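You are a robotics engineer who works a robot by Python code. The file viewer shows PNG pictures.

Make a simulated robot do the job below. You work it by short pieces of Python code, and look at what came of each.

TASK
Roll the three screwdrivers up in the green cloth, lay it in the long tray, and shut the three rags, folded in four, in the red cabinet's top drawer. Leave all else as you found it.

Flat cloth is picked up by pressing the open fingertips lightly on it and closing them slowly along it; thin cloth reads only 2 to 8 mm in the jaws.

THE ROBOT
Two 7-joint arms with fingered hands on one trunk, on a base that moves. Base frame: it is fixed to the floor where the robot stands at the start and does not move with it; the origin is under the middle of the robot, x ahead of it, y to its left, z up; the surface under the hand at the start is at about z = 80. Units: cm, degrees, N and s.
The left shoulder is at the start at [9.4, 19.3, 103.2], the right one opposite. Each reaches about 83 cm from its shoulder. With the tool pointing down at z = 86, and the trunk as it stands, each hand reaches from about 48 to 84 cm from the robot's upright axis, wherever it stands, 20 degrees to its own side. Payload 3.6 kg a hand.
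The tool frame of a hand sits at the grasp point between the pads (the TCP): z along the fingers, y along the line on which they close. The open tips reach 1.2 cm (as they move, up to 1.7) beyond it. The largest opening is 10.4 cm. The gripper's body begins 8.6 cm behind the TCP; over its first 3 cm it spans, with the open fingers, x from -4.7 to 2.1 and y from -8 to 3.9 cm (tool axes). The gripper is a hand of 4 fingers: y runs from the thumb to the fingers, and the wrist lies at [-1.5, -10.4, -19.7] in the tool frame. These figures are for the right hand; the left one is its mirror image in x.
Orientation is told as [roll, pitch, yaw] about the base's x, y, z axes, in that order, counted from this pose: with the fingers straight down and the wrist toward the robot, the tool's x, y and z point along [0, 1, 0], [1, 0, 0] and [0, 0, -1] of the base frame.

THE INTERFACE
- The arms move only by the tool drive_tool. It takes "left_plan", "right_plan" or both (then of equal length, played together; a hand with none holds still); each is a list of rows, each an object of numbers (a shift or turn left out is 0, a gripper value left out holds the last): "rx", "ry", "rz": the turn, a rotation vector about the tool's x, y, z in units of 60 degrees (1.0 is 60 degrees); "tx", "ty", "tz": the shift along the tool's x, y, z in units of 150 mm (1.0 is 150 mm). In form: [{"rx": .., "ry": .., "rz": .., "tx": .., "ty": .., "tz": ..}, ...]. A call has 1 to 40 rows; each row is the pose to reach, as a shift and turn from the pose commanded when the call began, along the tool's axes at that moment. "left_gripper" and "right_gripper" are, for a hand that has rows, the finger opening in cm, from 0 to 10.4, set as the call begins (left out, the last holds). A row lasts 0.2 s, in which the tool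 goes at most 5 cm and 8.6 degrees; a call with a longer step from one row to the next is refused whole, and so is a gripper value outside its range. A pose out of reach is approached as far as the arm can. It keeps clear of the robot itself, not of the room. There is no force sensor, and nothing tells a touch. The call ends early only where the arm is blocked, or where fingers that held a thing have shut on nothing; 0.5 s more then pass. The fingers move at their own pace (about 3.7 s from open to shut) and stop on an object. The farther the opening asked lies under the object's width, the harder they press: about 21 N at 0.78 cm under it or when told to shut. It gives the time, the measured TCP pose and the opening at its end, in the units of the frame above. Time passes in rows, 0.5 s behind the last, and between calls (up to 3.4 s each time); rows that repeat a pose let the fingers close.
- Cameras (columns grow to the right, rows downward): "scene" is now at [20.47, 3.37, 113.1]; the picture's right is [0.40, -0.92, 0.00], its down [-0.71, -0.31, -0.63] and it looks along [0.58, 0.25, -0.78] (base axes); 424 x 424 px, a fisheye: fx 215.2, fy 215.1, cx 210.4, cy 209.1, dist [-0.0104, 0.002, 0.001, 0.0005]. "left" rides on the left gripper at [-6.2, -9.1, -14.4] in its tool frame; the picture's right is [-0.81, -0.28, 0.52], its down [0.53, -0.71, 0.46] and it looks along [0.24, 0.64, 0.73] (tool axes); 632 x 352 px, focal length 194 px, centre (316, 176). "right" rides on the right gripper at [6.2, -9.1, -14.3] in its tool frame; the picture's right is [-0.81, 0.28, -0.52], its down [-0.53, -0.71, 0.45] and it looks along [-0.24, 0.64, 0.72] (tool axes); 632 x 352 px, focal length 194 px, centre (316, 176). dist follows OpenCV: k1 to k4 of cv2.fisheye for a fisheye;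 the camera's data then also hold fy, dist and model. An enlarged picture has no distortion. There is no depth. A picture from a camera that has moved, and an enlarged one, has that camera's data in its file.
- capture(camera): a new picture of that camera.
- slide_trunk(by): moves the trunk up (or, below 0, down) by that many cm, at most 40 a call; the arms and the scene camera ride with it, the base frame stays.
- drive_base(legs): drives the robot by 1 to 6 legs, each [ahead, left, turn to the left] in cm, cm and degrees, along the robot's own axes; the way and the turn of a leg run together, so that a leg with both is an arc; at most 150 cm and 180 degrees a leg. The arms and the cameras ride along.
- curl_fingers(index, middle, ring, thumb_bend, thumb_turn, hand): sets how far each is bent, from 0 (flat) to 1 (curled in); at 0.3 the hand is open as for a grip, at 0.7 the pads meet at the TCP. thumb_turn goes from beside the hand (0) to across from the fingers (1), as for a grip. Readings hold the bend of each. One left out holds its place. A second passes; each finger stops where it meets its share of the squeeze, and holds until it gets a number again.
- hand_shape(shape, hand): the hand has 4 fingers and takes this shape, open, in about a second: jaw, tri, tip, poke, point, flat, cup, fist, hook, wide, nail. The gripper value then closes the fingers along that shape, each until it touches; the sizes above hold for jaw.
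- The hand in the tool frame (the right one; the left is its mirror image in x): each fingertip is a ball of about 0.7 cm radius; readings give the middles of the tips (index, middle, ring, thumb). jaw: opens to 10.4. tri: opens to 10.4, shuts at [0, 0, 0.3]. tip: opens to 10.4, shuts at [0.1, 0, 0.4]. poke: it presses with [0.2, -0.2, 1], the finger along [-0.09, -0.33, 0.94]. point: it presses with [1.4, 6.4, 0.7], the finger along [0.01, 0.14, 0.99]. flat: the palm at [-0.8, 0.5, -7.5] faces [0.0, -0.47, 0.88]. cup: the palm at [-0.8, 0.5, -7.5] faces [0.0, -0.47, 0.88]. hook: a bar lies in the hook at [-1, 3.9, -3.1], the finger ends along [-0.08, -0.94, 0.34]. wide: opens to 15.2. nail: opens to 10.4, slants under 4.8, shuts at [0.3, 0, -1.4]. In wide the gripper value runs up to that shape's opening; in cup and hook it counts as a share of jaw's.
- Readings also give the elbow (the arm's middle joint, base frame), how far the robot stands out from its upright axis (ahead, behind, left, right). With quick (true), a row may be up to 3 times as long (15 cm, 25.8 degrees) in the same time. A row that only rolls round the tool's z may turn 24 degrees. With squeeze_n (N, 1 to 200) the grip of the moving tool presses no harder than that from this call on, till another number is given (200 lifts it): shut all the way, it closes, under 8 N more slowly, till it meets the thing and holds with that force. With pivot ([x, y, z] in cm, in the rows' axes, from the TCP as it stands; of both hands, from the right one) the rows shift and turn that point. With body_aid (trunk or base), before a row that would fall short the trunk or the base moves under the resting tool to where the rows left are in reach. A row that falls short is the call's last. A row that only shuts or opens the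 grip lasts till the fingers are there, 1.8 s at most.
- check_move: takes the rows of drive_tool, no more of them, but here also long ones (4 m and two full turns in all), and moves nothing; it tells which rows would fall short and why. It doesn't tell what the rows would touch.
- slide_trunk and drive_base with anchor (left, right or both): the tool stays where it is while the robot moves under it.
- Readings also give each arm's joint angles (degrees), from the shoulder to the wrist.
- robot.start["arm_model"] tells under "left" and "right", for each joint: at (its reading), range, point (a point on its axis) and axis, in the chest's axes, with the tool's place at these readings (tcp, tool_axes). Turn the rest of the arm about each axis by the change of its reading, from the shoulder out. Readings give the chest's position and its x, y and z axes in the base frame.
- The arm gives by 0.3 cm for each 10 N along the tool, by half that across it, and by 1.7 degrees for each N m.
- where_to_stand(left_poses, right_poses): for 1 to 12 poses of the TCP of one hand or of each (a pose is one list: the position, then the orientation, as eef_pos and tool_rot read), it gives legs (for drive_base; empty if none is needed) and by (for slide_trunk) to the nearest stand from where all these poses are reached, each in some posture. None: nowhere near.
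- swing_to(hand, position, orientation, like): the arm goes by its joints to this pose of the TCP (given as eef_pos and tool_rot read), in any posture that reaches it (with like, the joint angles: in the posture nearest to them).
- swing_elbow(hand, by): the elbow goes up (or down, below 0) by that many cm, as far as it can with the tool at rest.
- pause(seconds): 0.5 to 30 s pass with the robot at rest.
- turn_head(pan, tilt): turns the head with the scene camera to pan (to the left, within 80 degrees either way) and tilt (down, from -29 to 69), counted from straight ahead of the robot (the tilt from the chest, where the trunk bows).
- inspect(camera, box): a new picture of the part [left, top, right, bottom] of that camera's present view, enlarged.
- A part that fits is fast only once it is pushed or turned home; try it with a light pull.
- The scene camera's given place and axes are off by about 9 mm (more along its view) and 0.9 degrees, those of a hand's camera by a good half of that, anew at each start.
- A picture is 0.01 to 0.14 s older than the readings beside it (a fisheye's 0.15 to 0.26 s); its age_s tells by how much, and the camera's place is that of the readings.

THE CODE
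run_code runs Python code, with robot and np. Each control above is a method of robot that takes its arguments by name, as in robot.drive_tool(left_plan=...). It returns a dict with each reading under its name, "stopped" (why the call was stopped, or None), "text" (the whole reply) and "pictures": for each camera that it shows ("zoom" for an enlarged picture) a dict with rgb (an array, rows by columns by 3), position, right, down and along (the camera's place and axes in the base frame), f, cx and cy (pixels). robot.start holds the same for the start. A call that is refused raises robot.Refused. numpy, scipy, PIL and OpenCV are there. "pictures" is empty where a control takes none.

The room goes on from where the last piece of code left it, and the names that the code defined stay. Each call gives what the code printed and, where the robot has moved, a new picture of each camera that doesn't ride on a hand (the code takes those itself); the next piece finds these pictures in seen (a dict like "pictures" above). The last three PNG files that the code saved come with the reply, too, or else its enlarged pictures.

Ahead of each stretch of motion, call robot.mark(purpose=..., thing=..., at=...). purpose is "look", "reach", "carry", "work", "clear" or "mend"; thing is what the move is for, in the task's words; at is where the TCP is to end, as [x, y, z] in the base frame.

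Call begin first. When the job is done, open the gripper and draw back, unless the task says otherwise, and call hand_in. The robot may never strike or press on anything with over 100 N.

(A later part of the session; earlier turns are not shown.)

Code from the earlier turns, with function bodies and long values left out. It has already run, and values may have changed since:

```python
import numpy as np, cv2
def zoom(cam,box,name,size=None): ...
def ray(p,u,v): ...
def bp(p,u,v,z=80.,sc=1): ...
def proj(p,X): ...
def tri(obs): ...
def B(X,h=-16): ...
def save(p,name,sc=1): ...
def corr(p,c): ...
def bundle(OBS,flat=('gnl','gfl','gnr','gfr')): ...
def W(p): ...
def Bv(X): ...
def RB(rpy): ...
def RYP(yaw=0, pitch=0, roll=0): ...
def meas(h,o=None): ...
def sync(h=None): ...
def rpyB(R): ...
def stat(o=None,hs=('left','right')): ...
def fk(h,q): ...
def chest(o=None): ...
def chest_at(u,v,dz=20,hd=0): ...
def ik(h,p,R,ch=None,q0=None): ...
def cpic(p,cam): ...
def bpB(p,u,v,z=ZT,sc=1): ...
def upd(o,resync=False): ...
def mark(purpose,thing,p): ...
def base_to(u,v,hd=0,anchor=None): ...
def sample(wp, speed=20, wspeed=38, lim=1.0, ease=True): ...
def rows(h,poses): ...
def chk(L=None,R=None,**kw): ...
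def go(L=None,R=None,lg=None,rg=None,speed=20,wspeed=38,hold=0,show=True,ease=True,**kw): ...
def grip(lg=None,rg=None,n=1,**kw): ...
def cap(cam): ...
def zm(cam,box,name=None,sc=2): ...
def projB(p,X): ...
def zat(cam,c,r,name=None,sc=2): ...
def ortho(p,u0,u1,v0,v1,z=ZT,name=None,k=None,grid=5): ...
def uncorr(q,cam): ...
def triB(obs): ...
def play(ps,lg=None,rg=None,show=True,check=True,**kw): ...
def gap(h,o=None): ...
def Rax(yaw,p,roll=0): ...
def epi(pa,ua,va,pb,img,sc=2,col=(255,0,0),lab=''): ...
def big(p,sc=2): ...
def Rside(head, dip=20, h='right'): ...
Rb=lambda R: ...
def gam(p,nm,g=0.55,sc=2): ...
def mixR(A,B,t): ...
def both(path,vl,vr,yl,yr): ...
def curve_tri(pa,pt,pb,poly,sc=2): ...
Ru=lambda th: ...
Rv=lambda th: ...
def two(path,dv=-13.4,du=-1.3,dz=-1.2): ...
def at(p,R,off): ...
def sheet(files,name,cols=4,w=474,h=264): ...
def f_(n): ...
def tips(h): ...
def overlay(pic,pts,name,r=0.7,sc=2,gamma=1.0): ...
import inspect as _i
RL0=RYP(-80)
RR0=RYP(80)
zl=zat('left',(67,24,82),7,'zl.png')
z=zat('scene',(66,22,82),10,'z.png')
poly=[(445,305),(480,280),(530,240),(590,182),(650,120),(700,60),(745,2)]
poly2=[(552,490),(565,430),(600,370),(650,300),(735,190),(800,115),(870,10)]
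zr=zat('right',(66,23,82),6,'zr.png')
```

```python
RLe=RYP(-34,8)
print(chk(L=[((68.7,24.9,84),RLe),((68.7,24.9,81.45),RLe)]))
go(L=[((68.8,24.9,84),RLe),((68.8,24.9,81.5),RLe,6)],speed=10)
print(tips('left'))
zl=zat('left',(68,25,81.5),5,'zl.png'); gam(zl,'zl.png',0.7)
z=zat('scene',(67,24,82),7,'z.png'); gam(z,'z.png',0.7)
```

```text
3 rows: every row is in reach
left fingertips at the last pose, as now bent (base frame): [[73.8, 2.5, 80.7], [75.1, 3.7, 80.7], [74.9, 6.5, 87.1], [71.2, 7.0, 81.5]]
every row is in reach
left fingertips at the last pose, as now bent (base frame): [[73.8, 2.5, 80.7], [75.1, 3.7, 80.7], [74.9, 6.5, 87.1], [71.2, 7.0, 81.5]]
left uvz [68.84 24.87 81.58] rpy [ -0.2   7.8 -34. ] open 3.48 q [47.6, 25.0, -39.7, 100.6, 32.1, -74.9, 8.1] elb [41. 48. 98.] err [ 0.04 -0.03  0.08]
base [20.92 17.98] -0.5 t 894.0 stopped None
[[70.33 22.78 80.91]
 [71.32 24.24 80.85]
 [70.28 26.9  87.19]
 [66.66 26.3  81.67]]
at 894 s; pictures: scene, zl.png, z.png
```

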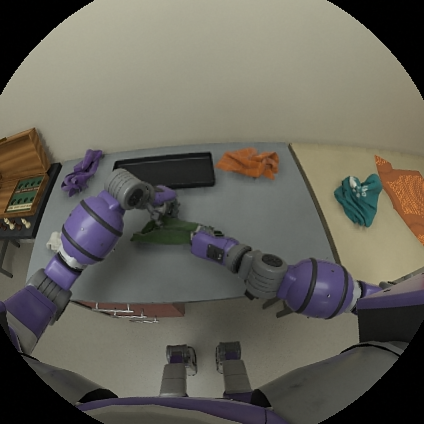

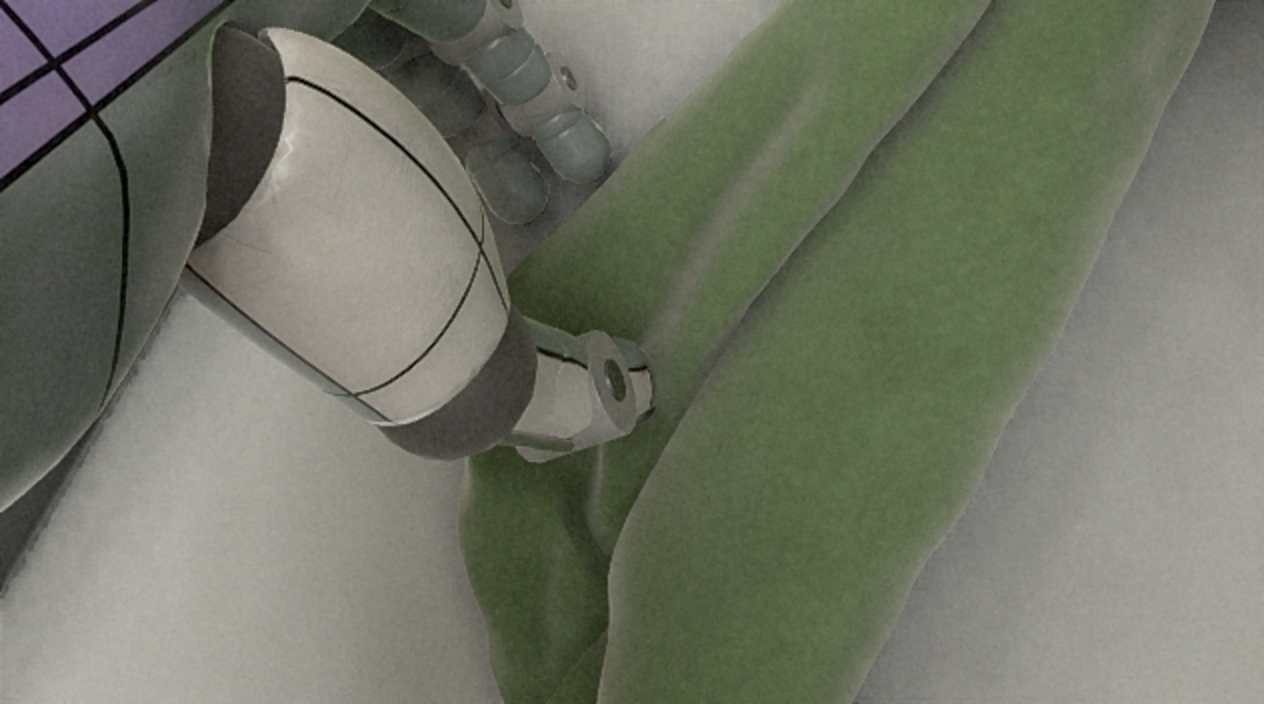

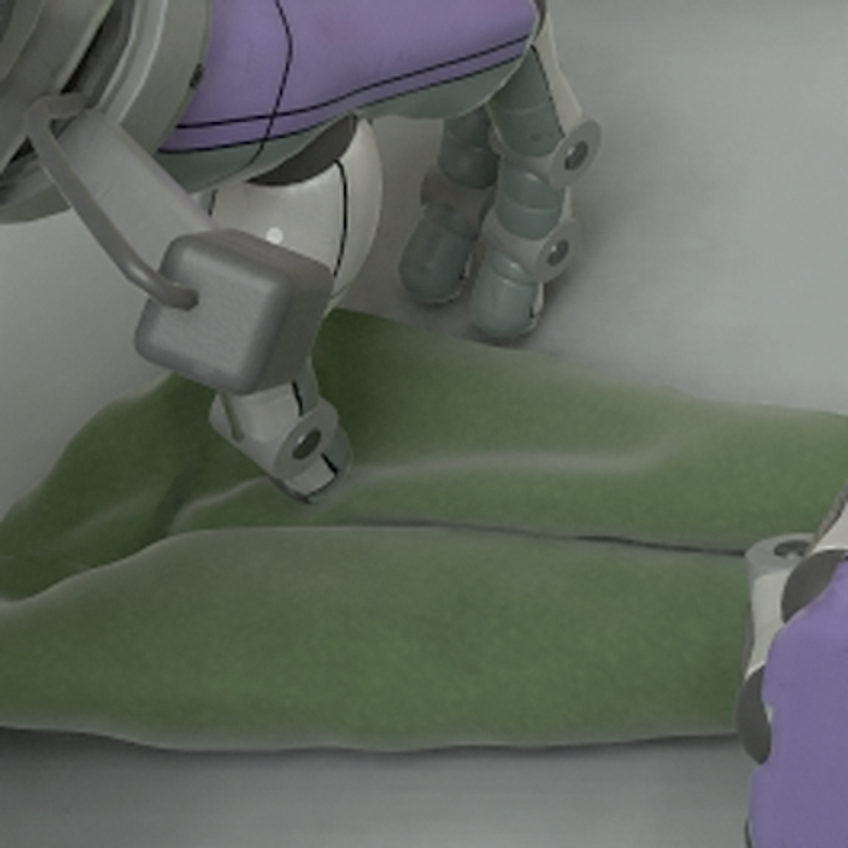

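```python
go(L=[((67.7,25.6,81.1),RLe,1.2)],lg=0,squeeze_n=20,hold=2,ease=False)
print(gap('left'));print(tips('left'))
zl=zat('left',(67.5,25,81.5),5,'zl.png'); gam(zl,'zl.png',0.7)
z=zat('scene',(67,24,82),7,'z.png'); gam(z,'z.png',0.7)
```

```text
left uvz [67.72 25.46 81.33] rpy [ -0.1   7.7 -34. ] open 0.0 q [45.7, 26.6, -39.3, 103.1, 31.9, -74.6, 8.5] elb [40. 49. 98.] err [ 0.02 -0.14  0.23]
base [20.92 17.98] -0.5 t 896.1 stopped None
[0.97 0.98]
[[67.36 24.4  80.88]
 [68.45 26.03 80.76]
 [69.23 27.48 87.29]
 [67.17 25.83 81.03]]
at 897 s; pictures: scene, zl.png, z.png
```

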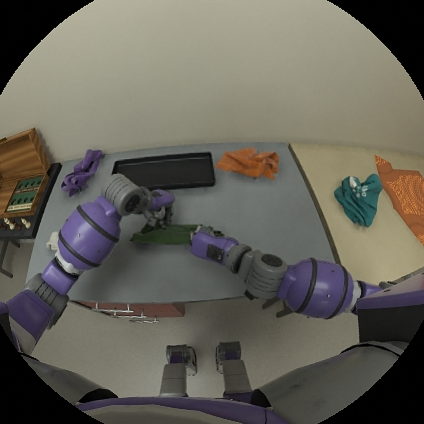

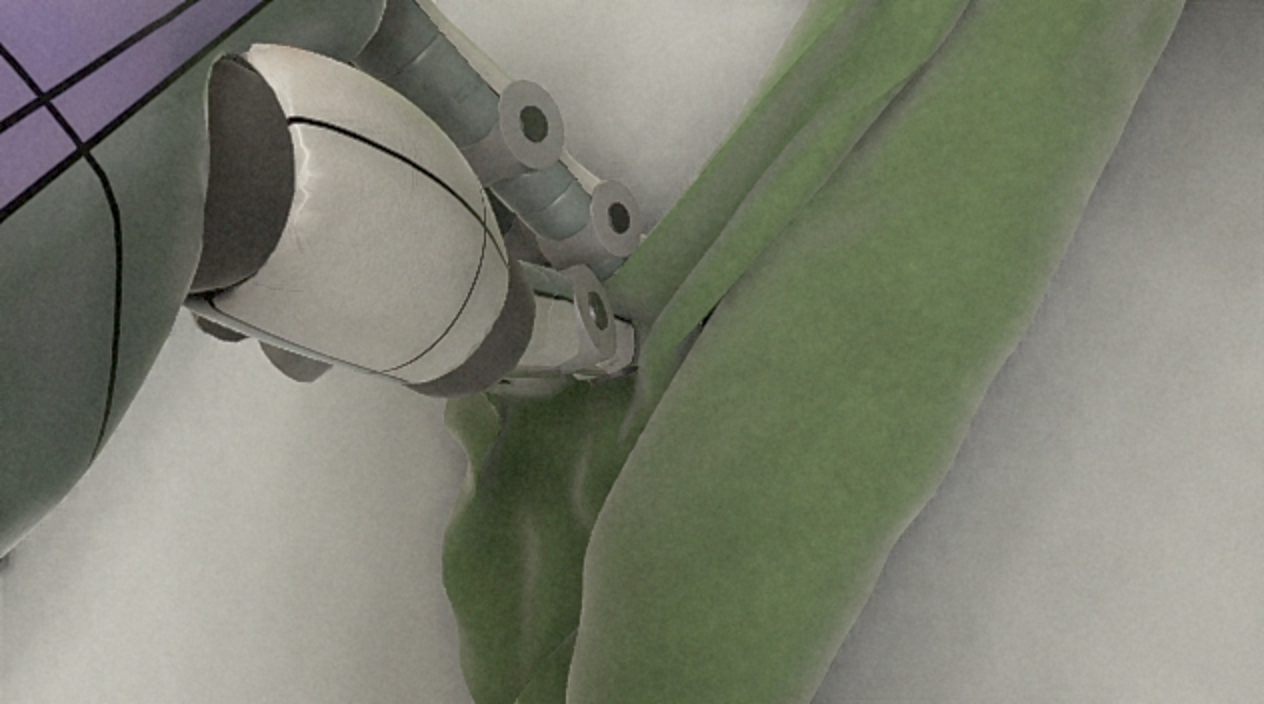

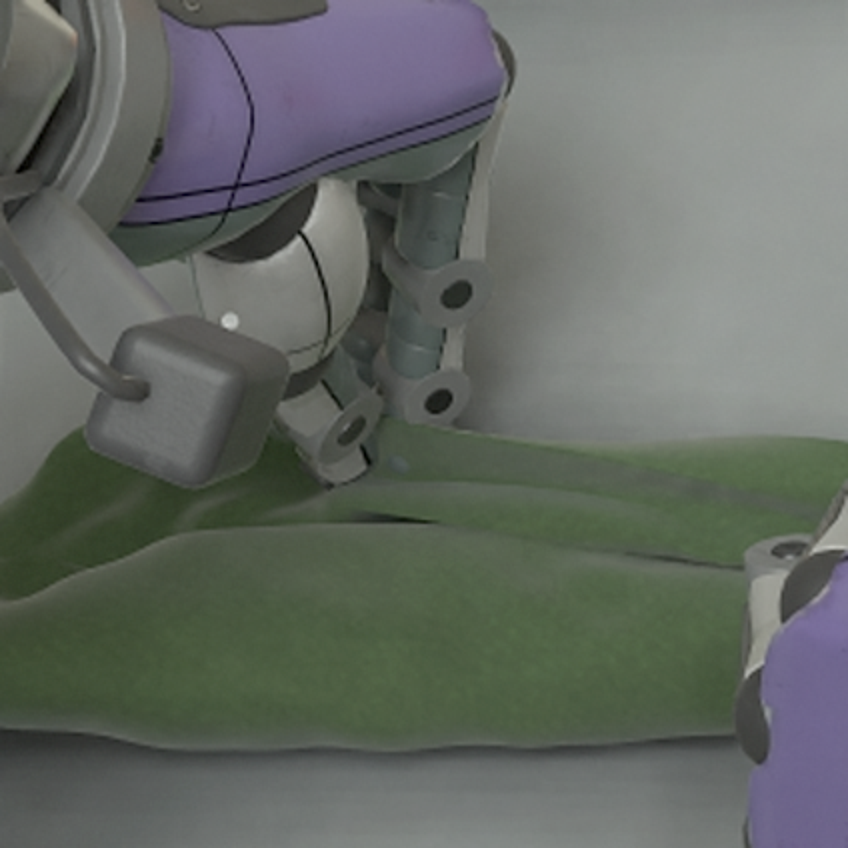

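```python
mark('work','green cloth tail',(61.3,26.5,84.6))
RLf=RYP(-34)
go(L=[((67.2,25.8,83.3),RYP(-34,4)),((65.3,26,85.3),Rv(-10)@RLf),((63,26.3,85.4),Rv(-25)@RLf),((61.3,26.5,84.7),Rv(-38)@RLf)],speed=7)
print(gap('left'),gap('right'))
zl=zat('left',(63,25,83),8,'zl.png'); gam(zl,'zl.png',0.7)
z=zat('scene',(63,22,83),14,'z.png'); gam(z,'z.png',0.7)
zr=zat('right',(63,20,83),9,'zr.png'); gam(zr,'zr.png',0.7)
```

```text
left uvz [61.31 26.3  84.82] rpy [ 23.4 -30.9 -40.5] open 0.0 q [3.8, 30.1, -28.8, 126.1, -22.4, -29.6, 19.2] elb [20. 51. 96.] err [ 0.01 -0.2   0.12]
base [20.92 17.98] -0.5 t 898.9 stopped None
[0.53 1.01] [0.81 0.95]
at 902 s; pictures: scene, zl.png, z.png, zr.png
```

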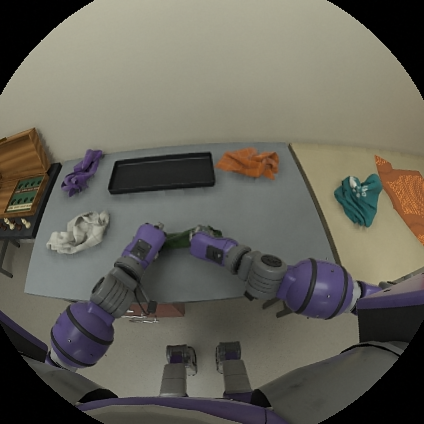

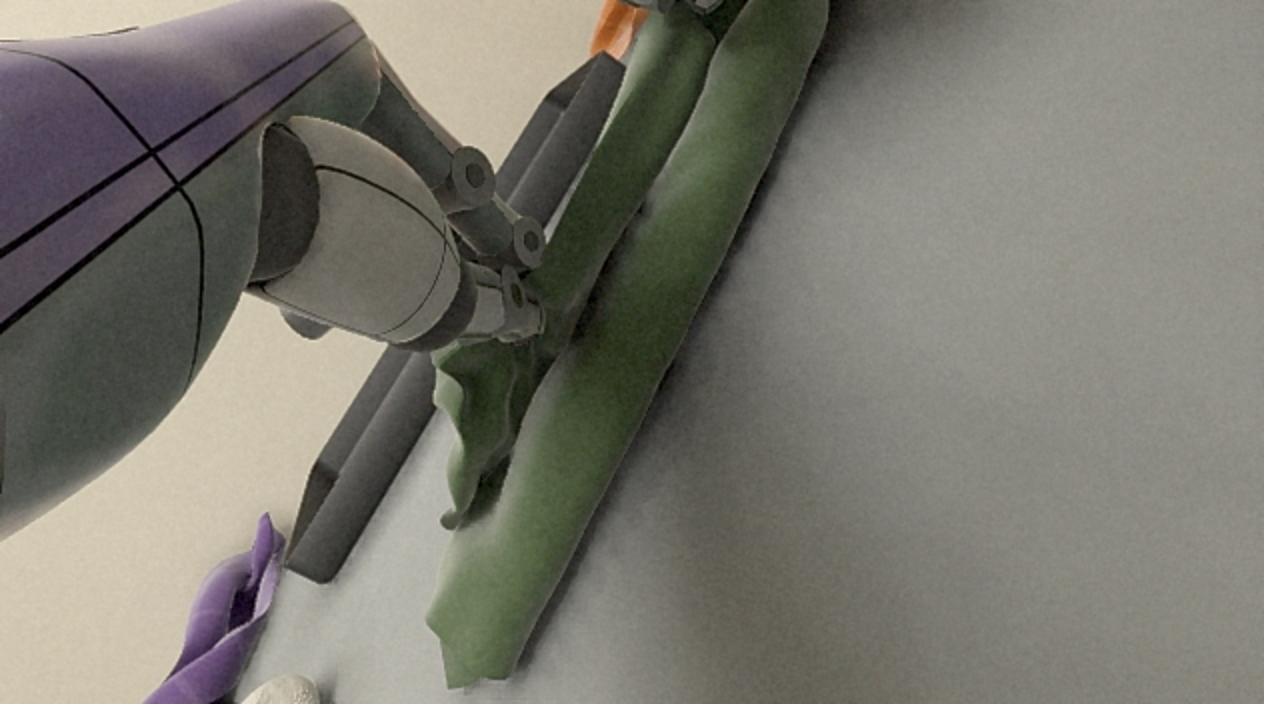

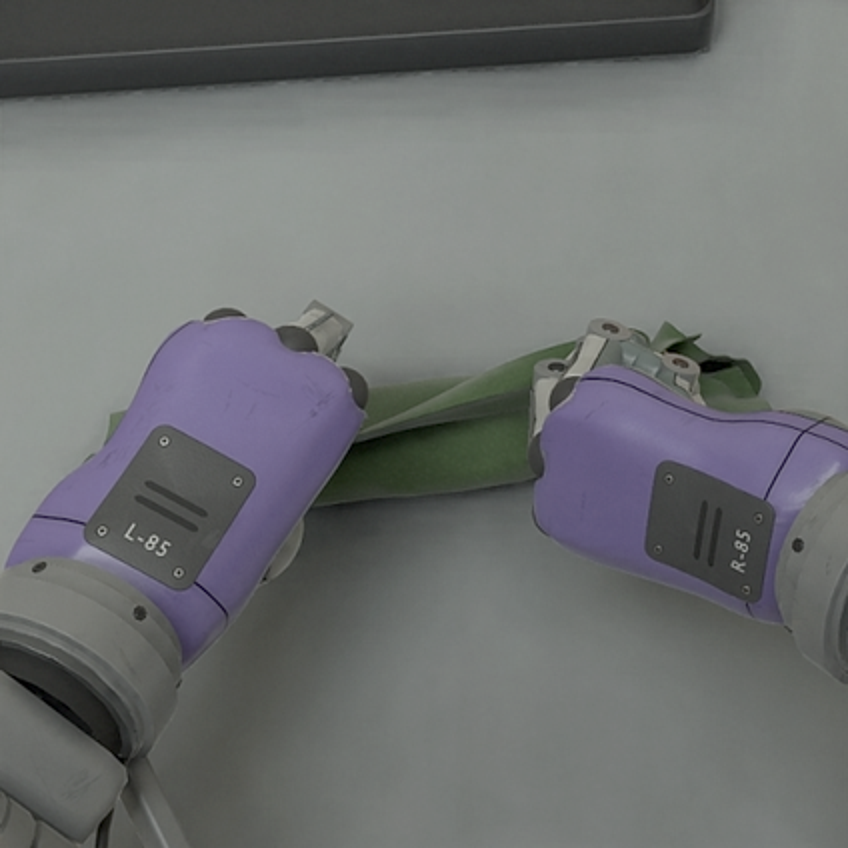

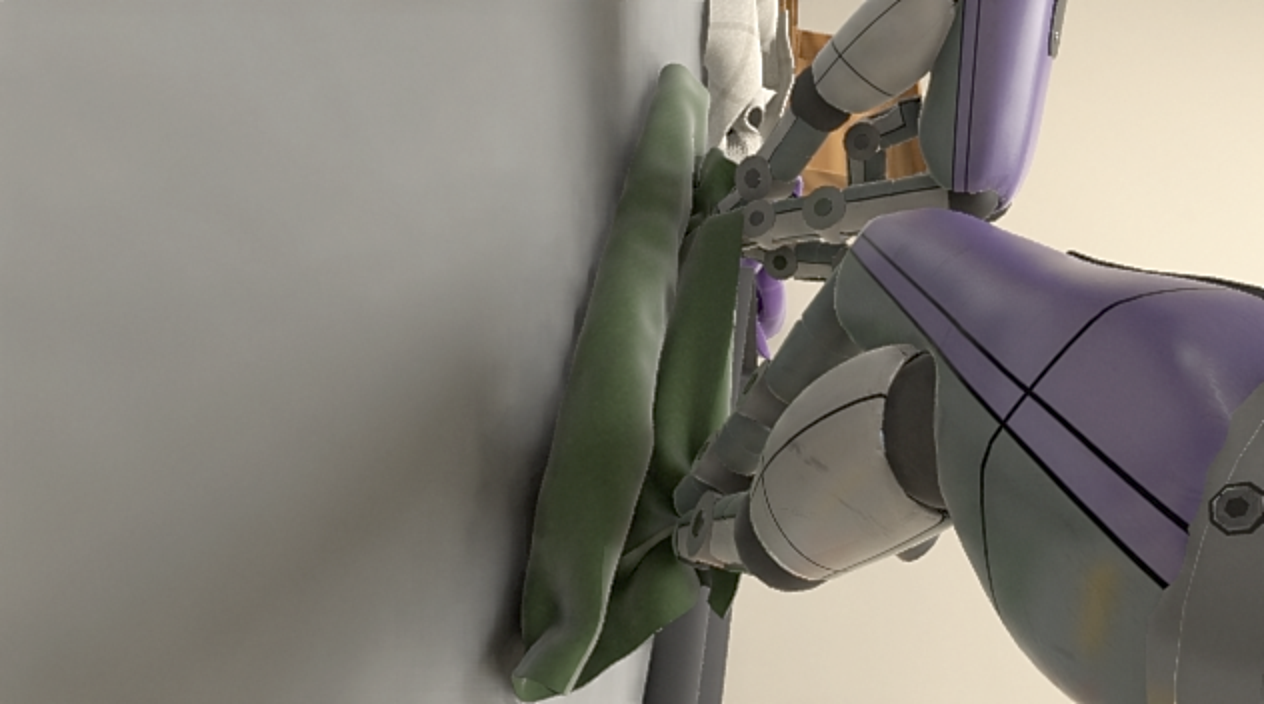

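```python
for p in [(320,505),(400,497),(470,490),(528,478)]: print('scene near',np.round(bpB(z,*p,81.2,2),1))
for p in [(520,680),(530,540),(560,400),(600,250),(640,130),(660,70)]: print('right near',np.round(bpB(zr,*p,80.6,2),1))
for p in [(515,675),(600,510),(700,320),(770,150),(825,30)]: print('left near',np.round(bpB(zl,*p,80.6,2),1))
print(tips('left'));print(tips('right'))
```

```text
scene near [58.8 26.7 81.2]
scene near [58.9 23.7 81.2]
scene near [59.  21.  81.2]
scene near [59.3 18.8 81.2]
right near [61.9  9.3 80.6]
right near [59.8 12.2 80.6]
right near [58.9 15.9 80.6]
right near [58.1 21.3 80.6]
right near [57.9 27.9 80.6]
right near [57.8 32.3 80.6]
left near [58.  33.7 80.6]
left near [58.2 29.7 80.6]
left near [58.3 24.3 80.6]
left near [59.5 18.8 80.6]
left near [60.1 14.1 80.6]
[[60.88 25.45 84.2 ]
 [62.26 26.82 84.89]
 [58.07 28.52 90.64]
 [61.24 26.84 84.22]]
[[61.3  14.57 84.24]
 [62.2  14.48 85.26]
 [57.38 13.35 90.82]
 [61.51 13.66 84.73]]
at 902 s; pictures: none, as the robot has not moved
```

```python
mark('work','green cloth tail',(57,26.5,84.4))
RLb=Rv(-38)@RLf; RRb=Rv(-55)@RR0
go(R=[((60.7,14.2,84.3),RRb)],speed=4)
grip(lg=1.6,rg=1.8,n=2)
print(tips('left'))
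go(L=[((59,26.8,84.1),RLb),((56,27.2,83.7),RLb),((55,28,86),RLb)],R=[((60.2,14.2,85),RRb),((59,14,86.5),RRb),((58.5,12.5,88),Rv(-40)@RR0)],speed=6)
zl=zat('left',(61,25,82),9,'zl.png'); gam(zl,'zl.png',0.7)
z=zat('scene',(61,22,82),15,'z.png'); gam(z,'z.png',0.7)
zr=zat('right',(61,18,82),9,'zr.png'); gam(zr,'zr.png',0.7)
```

```text
right uvz [60.58 14.32 84.31] rpy [-54.5  -8.4  84.5] open 0.0 q [30.6, 44.5, -61.4, 123.4, -23.2, -30.6, -3.5] elb [ 31. -22. 100.] err [-0.12  0.12  0.01]
base [20.92 17.98] -0.5 t 902.9 stopped None
left uvz [61.26 26.48 84.69] rpy [ 23.5 -30.8 -40.5] open 1.71 q [3.6, 30.2, -28.5, 126.0, -22.4, -29.3, 19.2] elb [20. 51. 96.] err [-0.04 -0.02 -0.01]
right uvz [60.69 14.18 84.3 ] rpy [-54.5  -8.3  84.2] open 1.77 q [30.6, 44.5, -61.2, 123.4, -23.3, -30.8, -3.5] elb [ 31. -22. 100.] err [-0.01 -0.02  0.  ]
base [20.92 17.98] -0.5 t 904.2 stopped None
[[62.15 25.02 84.88]
 [63.   26.41 85.49]
 [58.5  28.99 89.49]
 [60.37 27.36 83.68]]
left uvz [54.98 27.96 85.98] rpy [ 23.5 -30.8 -40.5] open 1.71 q [-12.0, 31.4, -22.9, 134.9, -28.2, -25.5, 20.0] elb [13. 52. 99.] err [-0.02 -0.04 -0.02]
right uvz [58.46 12.5  88.03] rpy [-39.5  -6.3  82.3] open 1.77 q [43.6, 52.7, -65.3, 135.5, 6.4, -43.8, -7.5] elb [ 35. -25. 104.] err [-0.04 -0.    0.03]
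base [20.92 17.98] -0.5 t 906.3 stopped None
at 906 s; pictures: scene, zl.png, z.png, zr.png
```

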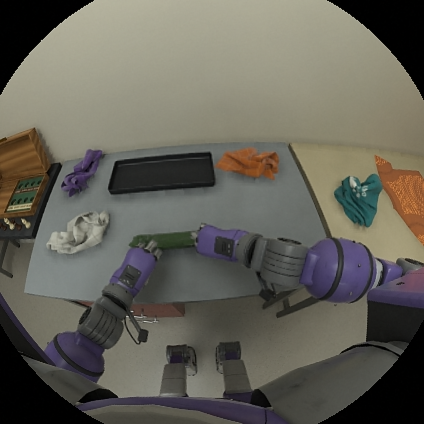

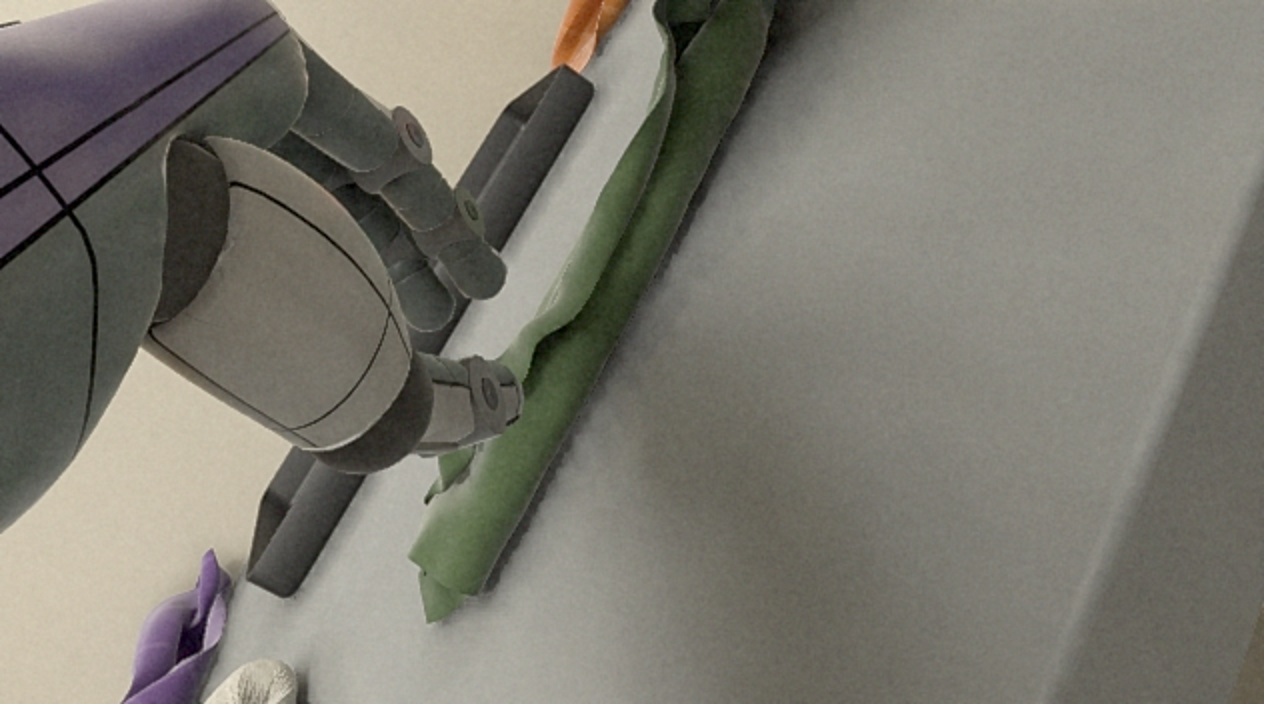

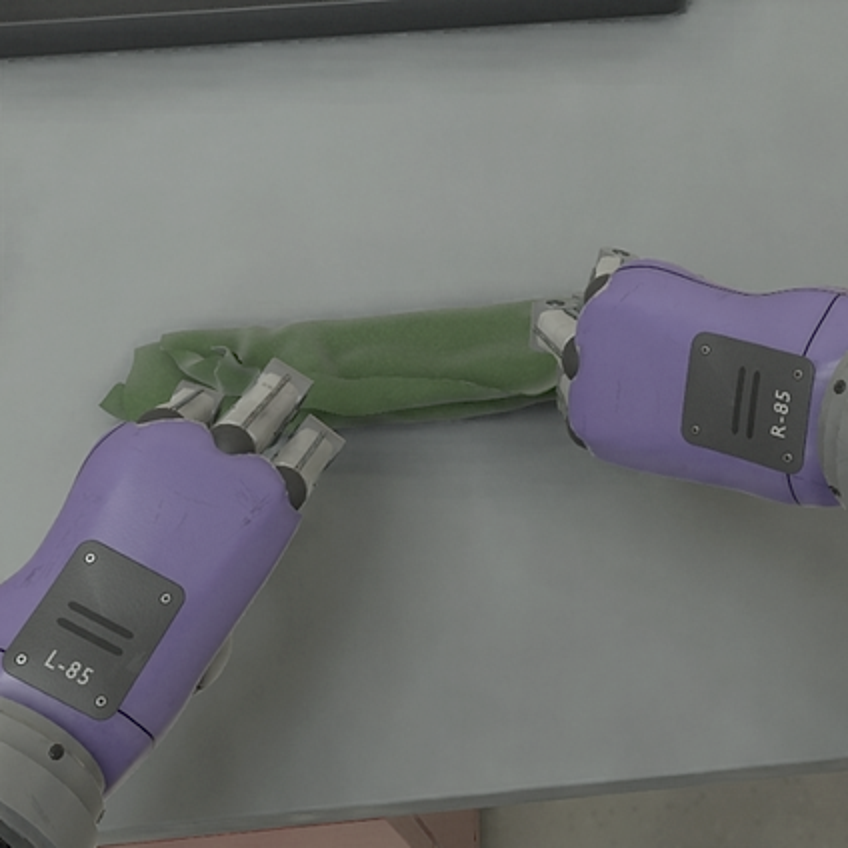

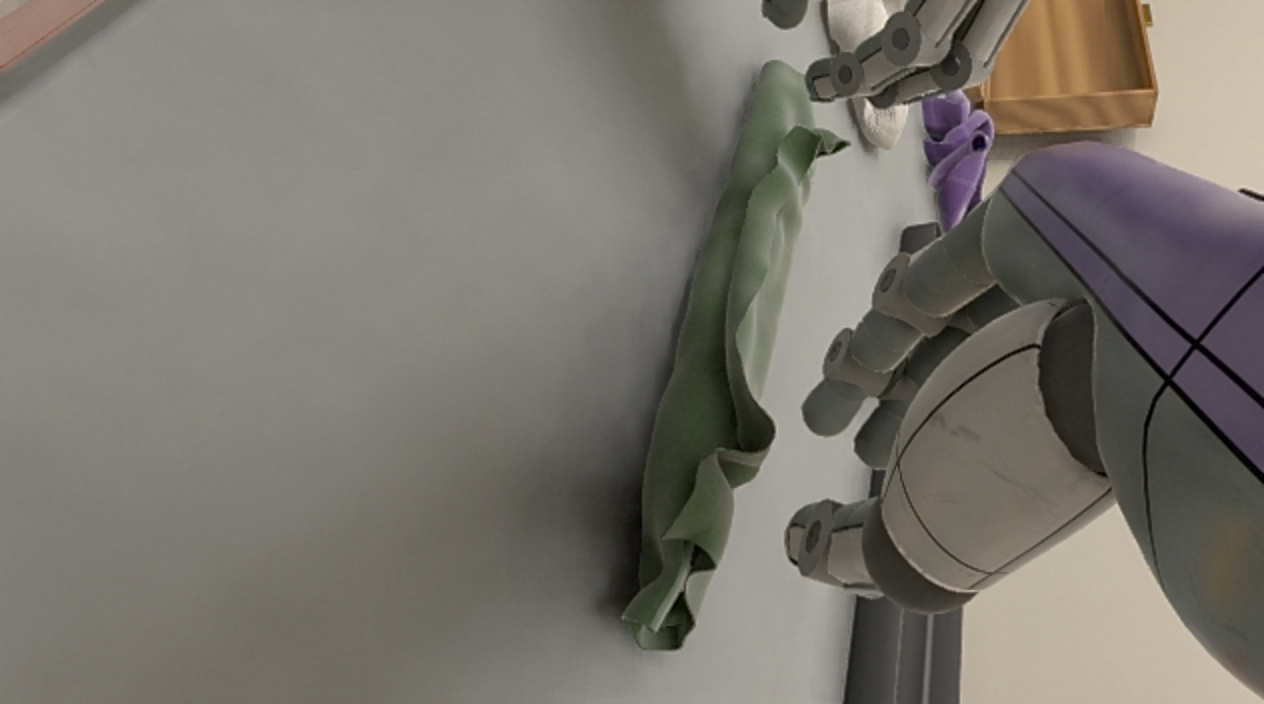

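```python
mark('reach','green cloth roll',(61,33.5,88))
go(L=[((57,31,89),Rv(-20)@RYP(-20)),((60.5,34,88),RYP(-4,-12))],R=[((60,11,90),Rv(-15)@RYP(45)),((62,9.5,88),RYP(4,-12))],lg=5.3,rg=5.3,speed=16,wspeed=45)
z=zat('scene',(61,22,82),16,'z.png'); gam(z,'z.png',0.7)
pl=cap('left'); pr=cap('right')
ortho(z,52,70,4,40,z=81.8,name='o1.png',grid=2)
save(pl,'l.png',2); save(pr,'r.png',2)
```

```text
left uvz [60.51 34.01 88.  ] rpy [ -0.  -11.9  -4.3] open 5.1 q [10.1, 29.5, -16.2, 138.2, 1.9, -71.8, 30.0] elb [24. 51. 96.] err [0.01 0.01 0.  ]
right uvz [62.01  9.46 88.01] rpy [  0.  -12.2   4. ] open 5.22 q [31.6, 31.2, -45.6, 132.8, -8.1, -82.4, 50.5] elb [ 33. -16.  96.] err [ 0.01 -0.04  0.01]
base [20.92 17.98] -0.5 t 909.3 stopped None
at 909 s; pictures: scene, o1.png, l.png, r.png
```

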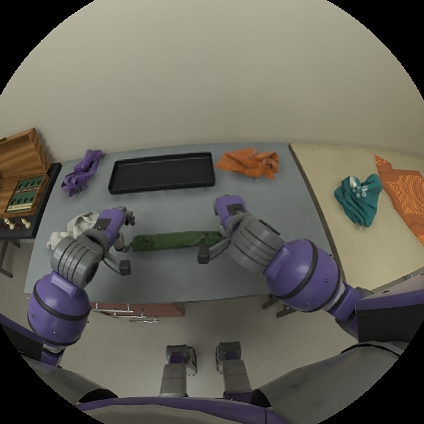

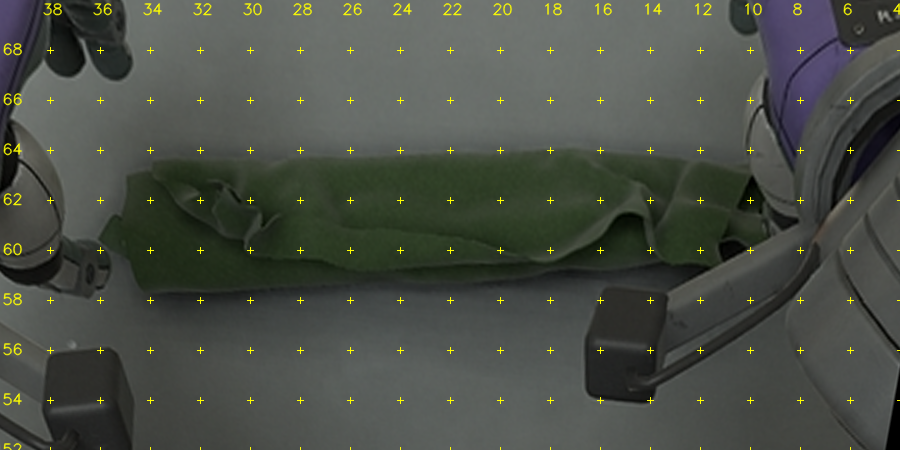

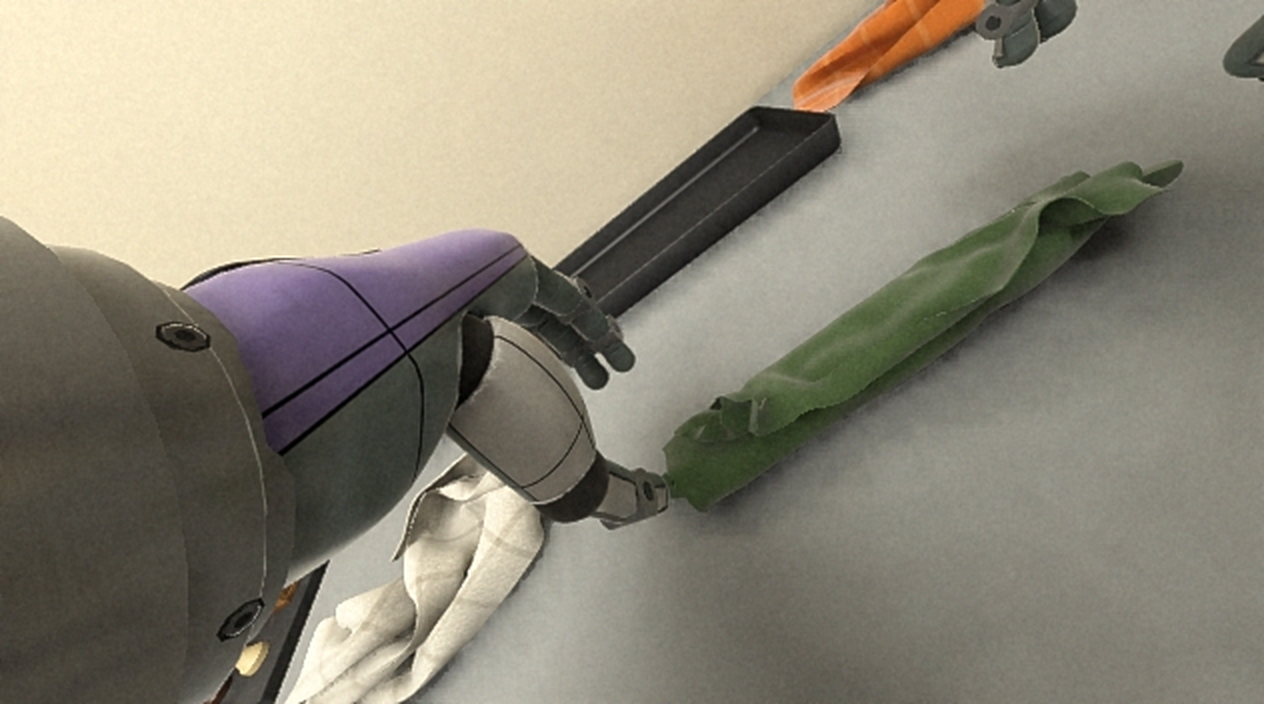

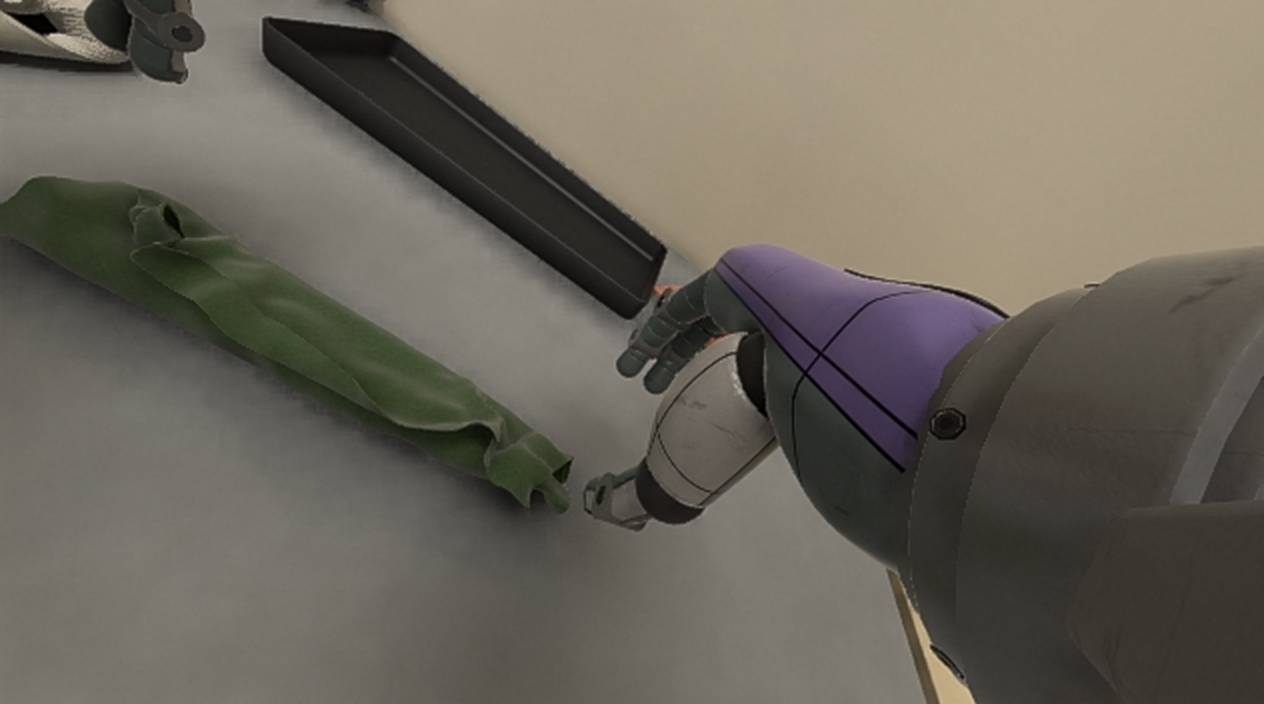

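```python
for p in [(527,507),(572,458),(565,510)]: print('R',np.round(bpB(pr,*p,81.8,2),1))
for p in [(700,510),(665,445)]: print('L',np.round(bpB(pl,*p,81.5,2),1))
RLg=RYP(-2,-3); RRg=RYP(3,-3)
go(L=[((60.7,32.9,84.5),RLg),((60.7,32.8,81.6),RLg,7)],R=[((61.4,11.2,84.5),RRg),((61.4,11.3,81.6),RRg,7)],speed=12)
print(tips('left'));print(tips('right'))
zl=zat('left',(61,32,82),6,'zl.png'); gam(zl,'zl.png',0.7)
zr=zat('right',(61.5,12,82),6,'zr.png'); gam(zr,'zr.png',0.7)
```

```text
R [59.2 10.9 81.8]
R [63.1  9.8 81.8]
R [60.1  9.  81.8]
L [58.5 34.1 81.5]
L [63.2 34.6 81.5]
left uvz [60.73 32.74 81.61] rpy [ 0.  -2.8 -2. ] open 5.1 q [13.9, 24.6, -20.6, 126.7, 1.1, -73.8, 30.0] elb [25. 49. 94.] err [ 0.03 -0.06  0.01]
right uvz [61.36 11.29 81.62] rpy [ 0.1 -3.   3.1] open 5.22 q [31.5, 25.9, -47.1, 121.6, -5.3, -81.2, 50.1] elb [ 33. -13.  95.] err [-0.04 -0.01  0.02]
base [20.92 17.98] -0.5 t 910.7 stopped None
[[64.03 31.78 81.4 ]
 [64.15 33.54 81.35]
 [59.8  35.28 87.06]
 [57.39 32.82 81.07]]
[[64.62 12.39 81.4 ]
 [64.8  10.6  81.4 ]
 [60.52  8.73 87.09]
 [57.95 11.09 81.19]]
at 911 s; pictures: scene, zl.png, zr.png
```

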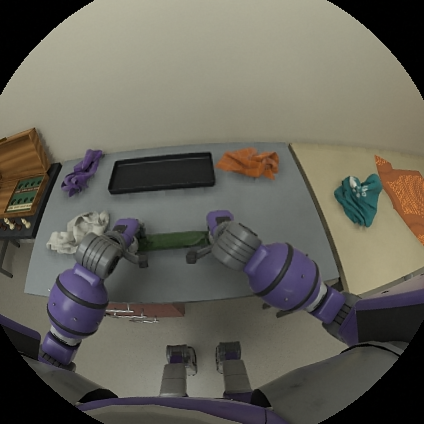

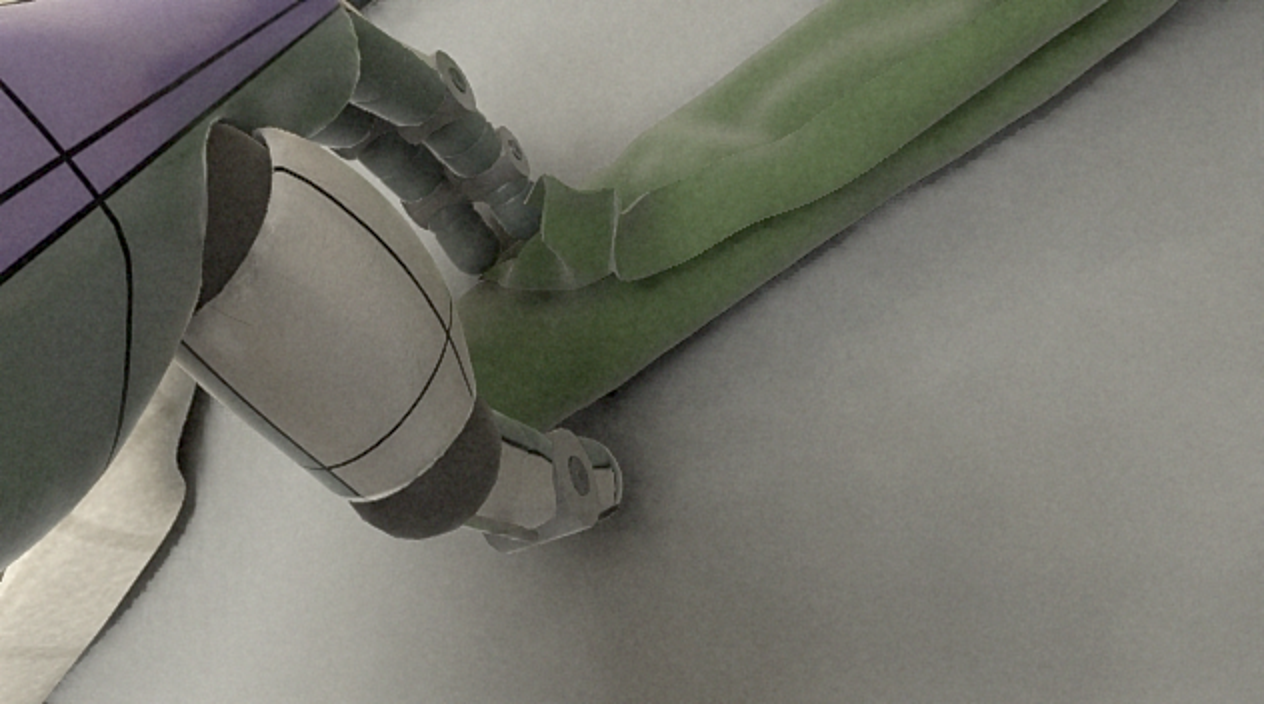

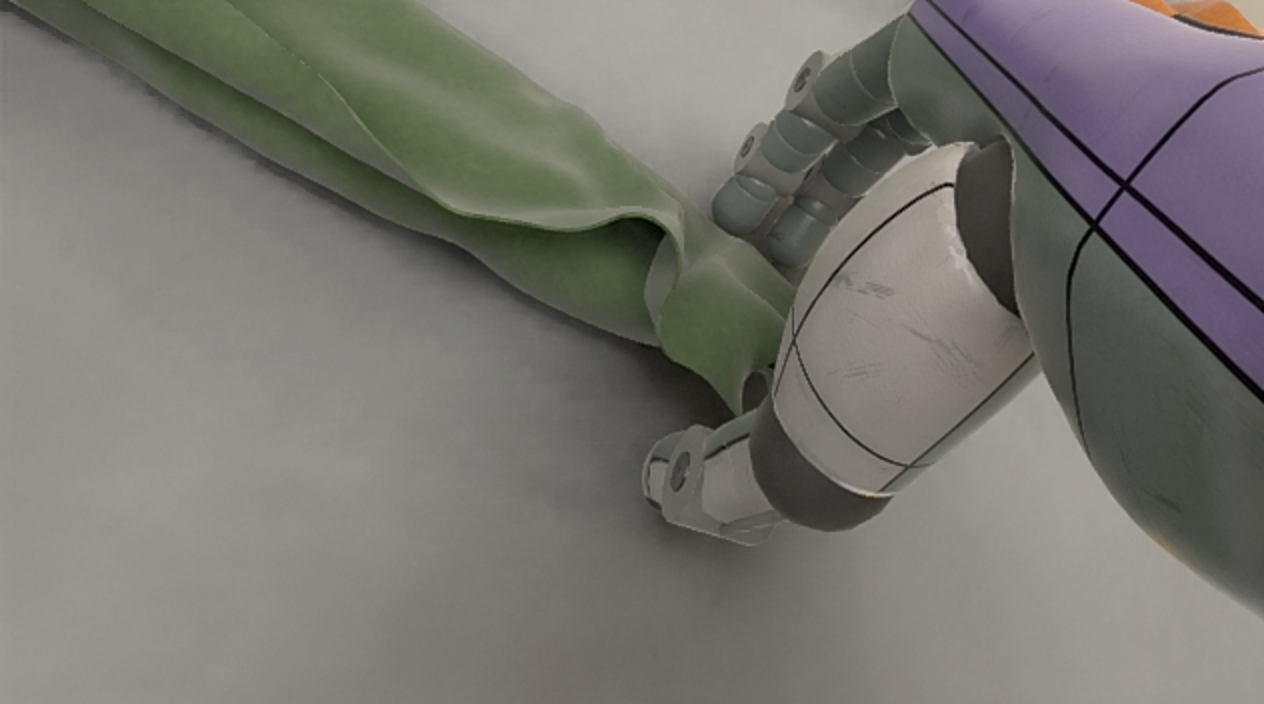

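```python
print(triB([(pr,565,510,2),(pl,1182,163,2)]))
print(triB([(pr,527,507,2),(zr,738,415,2)]))
print(triB([(pr,490,478,2),(zr,665,352,2)]))
```

```text
(array([59.74,  9.31, 82.68]), [0.11, 0.11])
(array([58.85, 11.06, 82.44]), [0.03, 0.03])
(array([58.42, 13.39, 83.73]), [0.06, 0.06])
at 911 s; pictures: none, as the robot has not moved
```

```python
go(L=[((60.7,32.8,81.55),RLg)],R=[((61.0,11.3,82.4),RRg)],lg=0,rg=0,squeeze_n=16,speed=2,hold=7,ease=False)
print(gap('left'),gap('right'))
zl=zat('left',(61,30,82),7,'zl.png'); gam(zl,'zl.png',0.7)
zr=zat('right',(61.5,14,82),7,'zr.png'); gam(zr,'zr.png',0.7)
```

```text
left uvz [60.75 32.75 81.57] rpy [ 0.  -2.8 -2. ] open 0.0 q [13.9, 24.6, -20.6, 126.7, 1.1, -73.6, 30.0] elb [25. 49. 94.] err [ 0.05 -0.05  0.02]
right uvz [60.98 11.31 82.39] rpy [ 0.1 -3.1  3.1] open 0.0 q [31.4, 26.0, -46.9, 123.3, -5.3, -82.8, 49.9] elb [ 33. -13.  95.] err [-0.02  0.01 -0.01]
base [20.92 17.98] -0.5 t 913.3 stopped None
[1.44 1.42] [1.02 1.07]
at 914 s; pictures: scene, zl.png, zr.png
```

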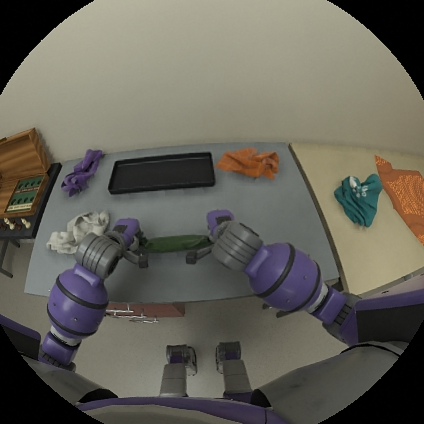

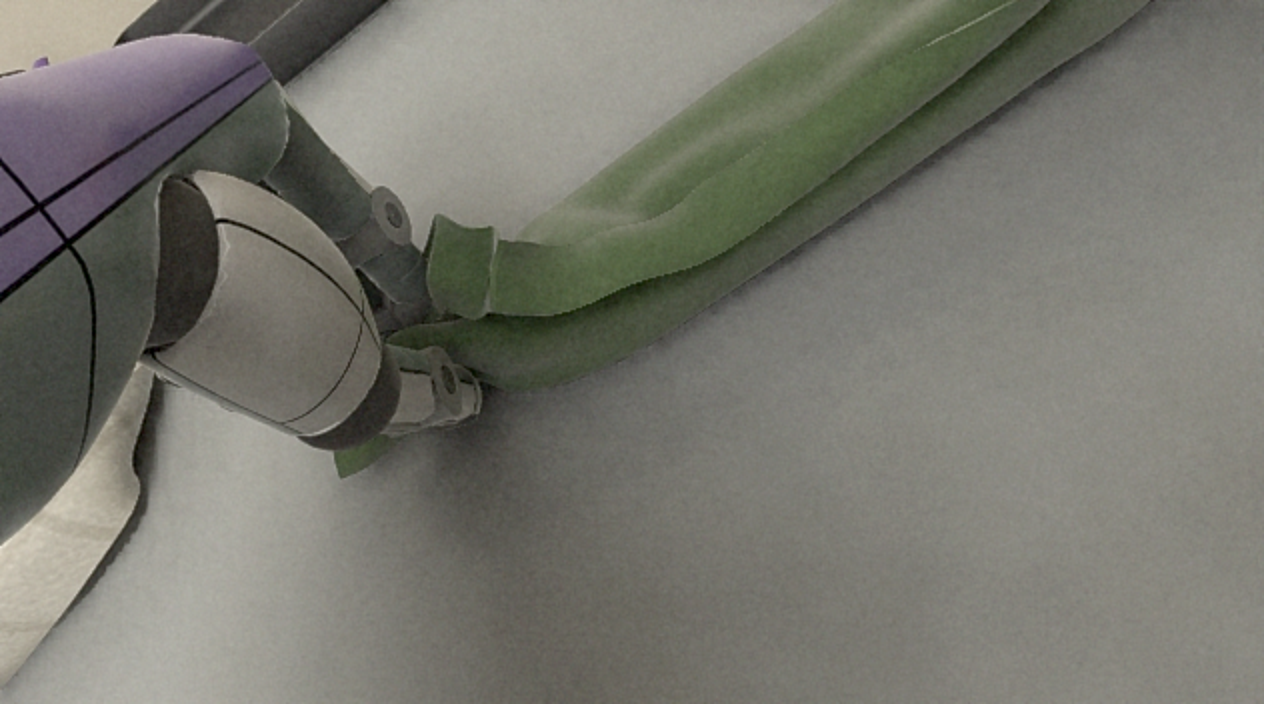

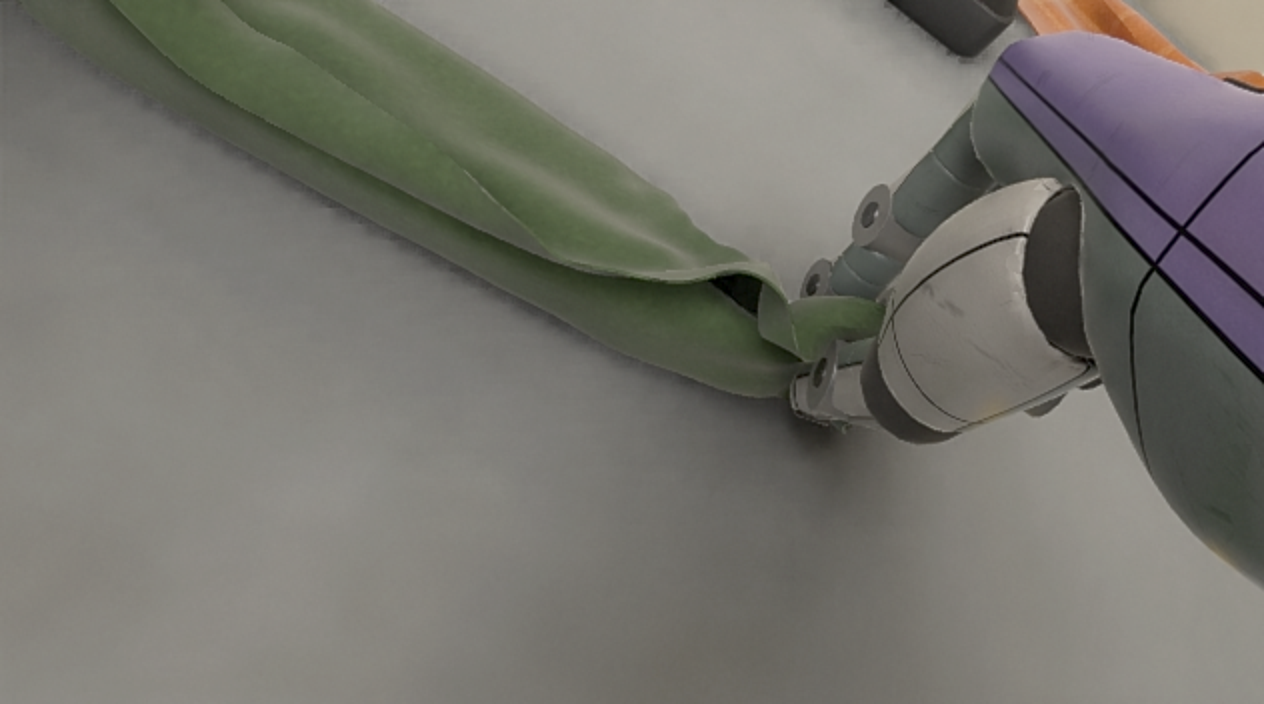

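```python
mark('carry','green cloth roll',(66,34,89))
go(L=[((61.3,32.8,85),RYP(-2,-6)),((66,33.6,89.5),RYP(-2,-12))],R=[((61.5,11.3,85.5),RYP(3,-6)),((66,12.1,89.8),RYP(3,-12))],speed=8)
print(gap('left'),gap('right'))
zl=zat('left',(66,26,87),10,'zl.png'); gam(zl,'zl.png',0.7)
zr=zat('right',(66,20,87),10,'zr.png'); gam(zr,'zr.png',0.7)
```

```text
left uvz [66.03 33.6  89.57] rpy [  0.  -12.1  -2. ] open 0.0 q [21.9, 24.9, -17.4, 130.8, 3.3, -76.7, 28.1] elb [29. 49. 95.] err [0.03 0.   0.07]
right uvz [66.06 12.14 89.85] rpy [  0.2 -12.2   3. ] open 0.0 q [39.0, 23.3, -45.2, 126.0, -6.3, -85.9, 47.4] elb [ 37. -12.  96.] err [0.06 0.04 0.05]
base [20.92 17.98] -0.5 t 915.9 stopped None
[1.45 1.1 ] [1.01 0.88]
at 916 s; pictures: scene, zl.png, zr.png
```

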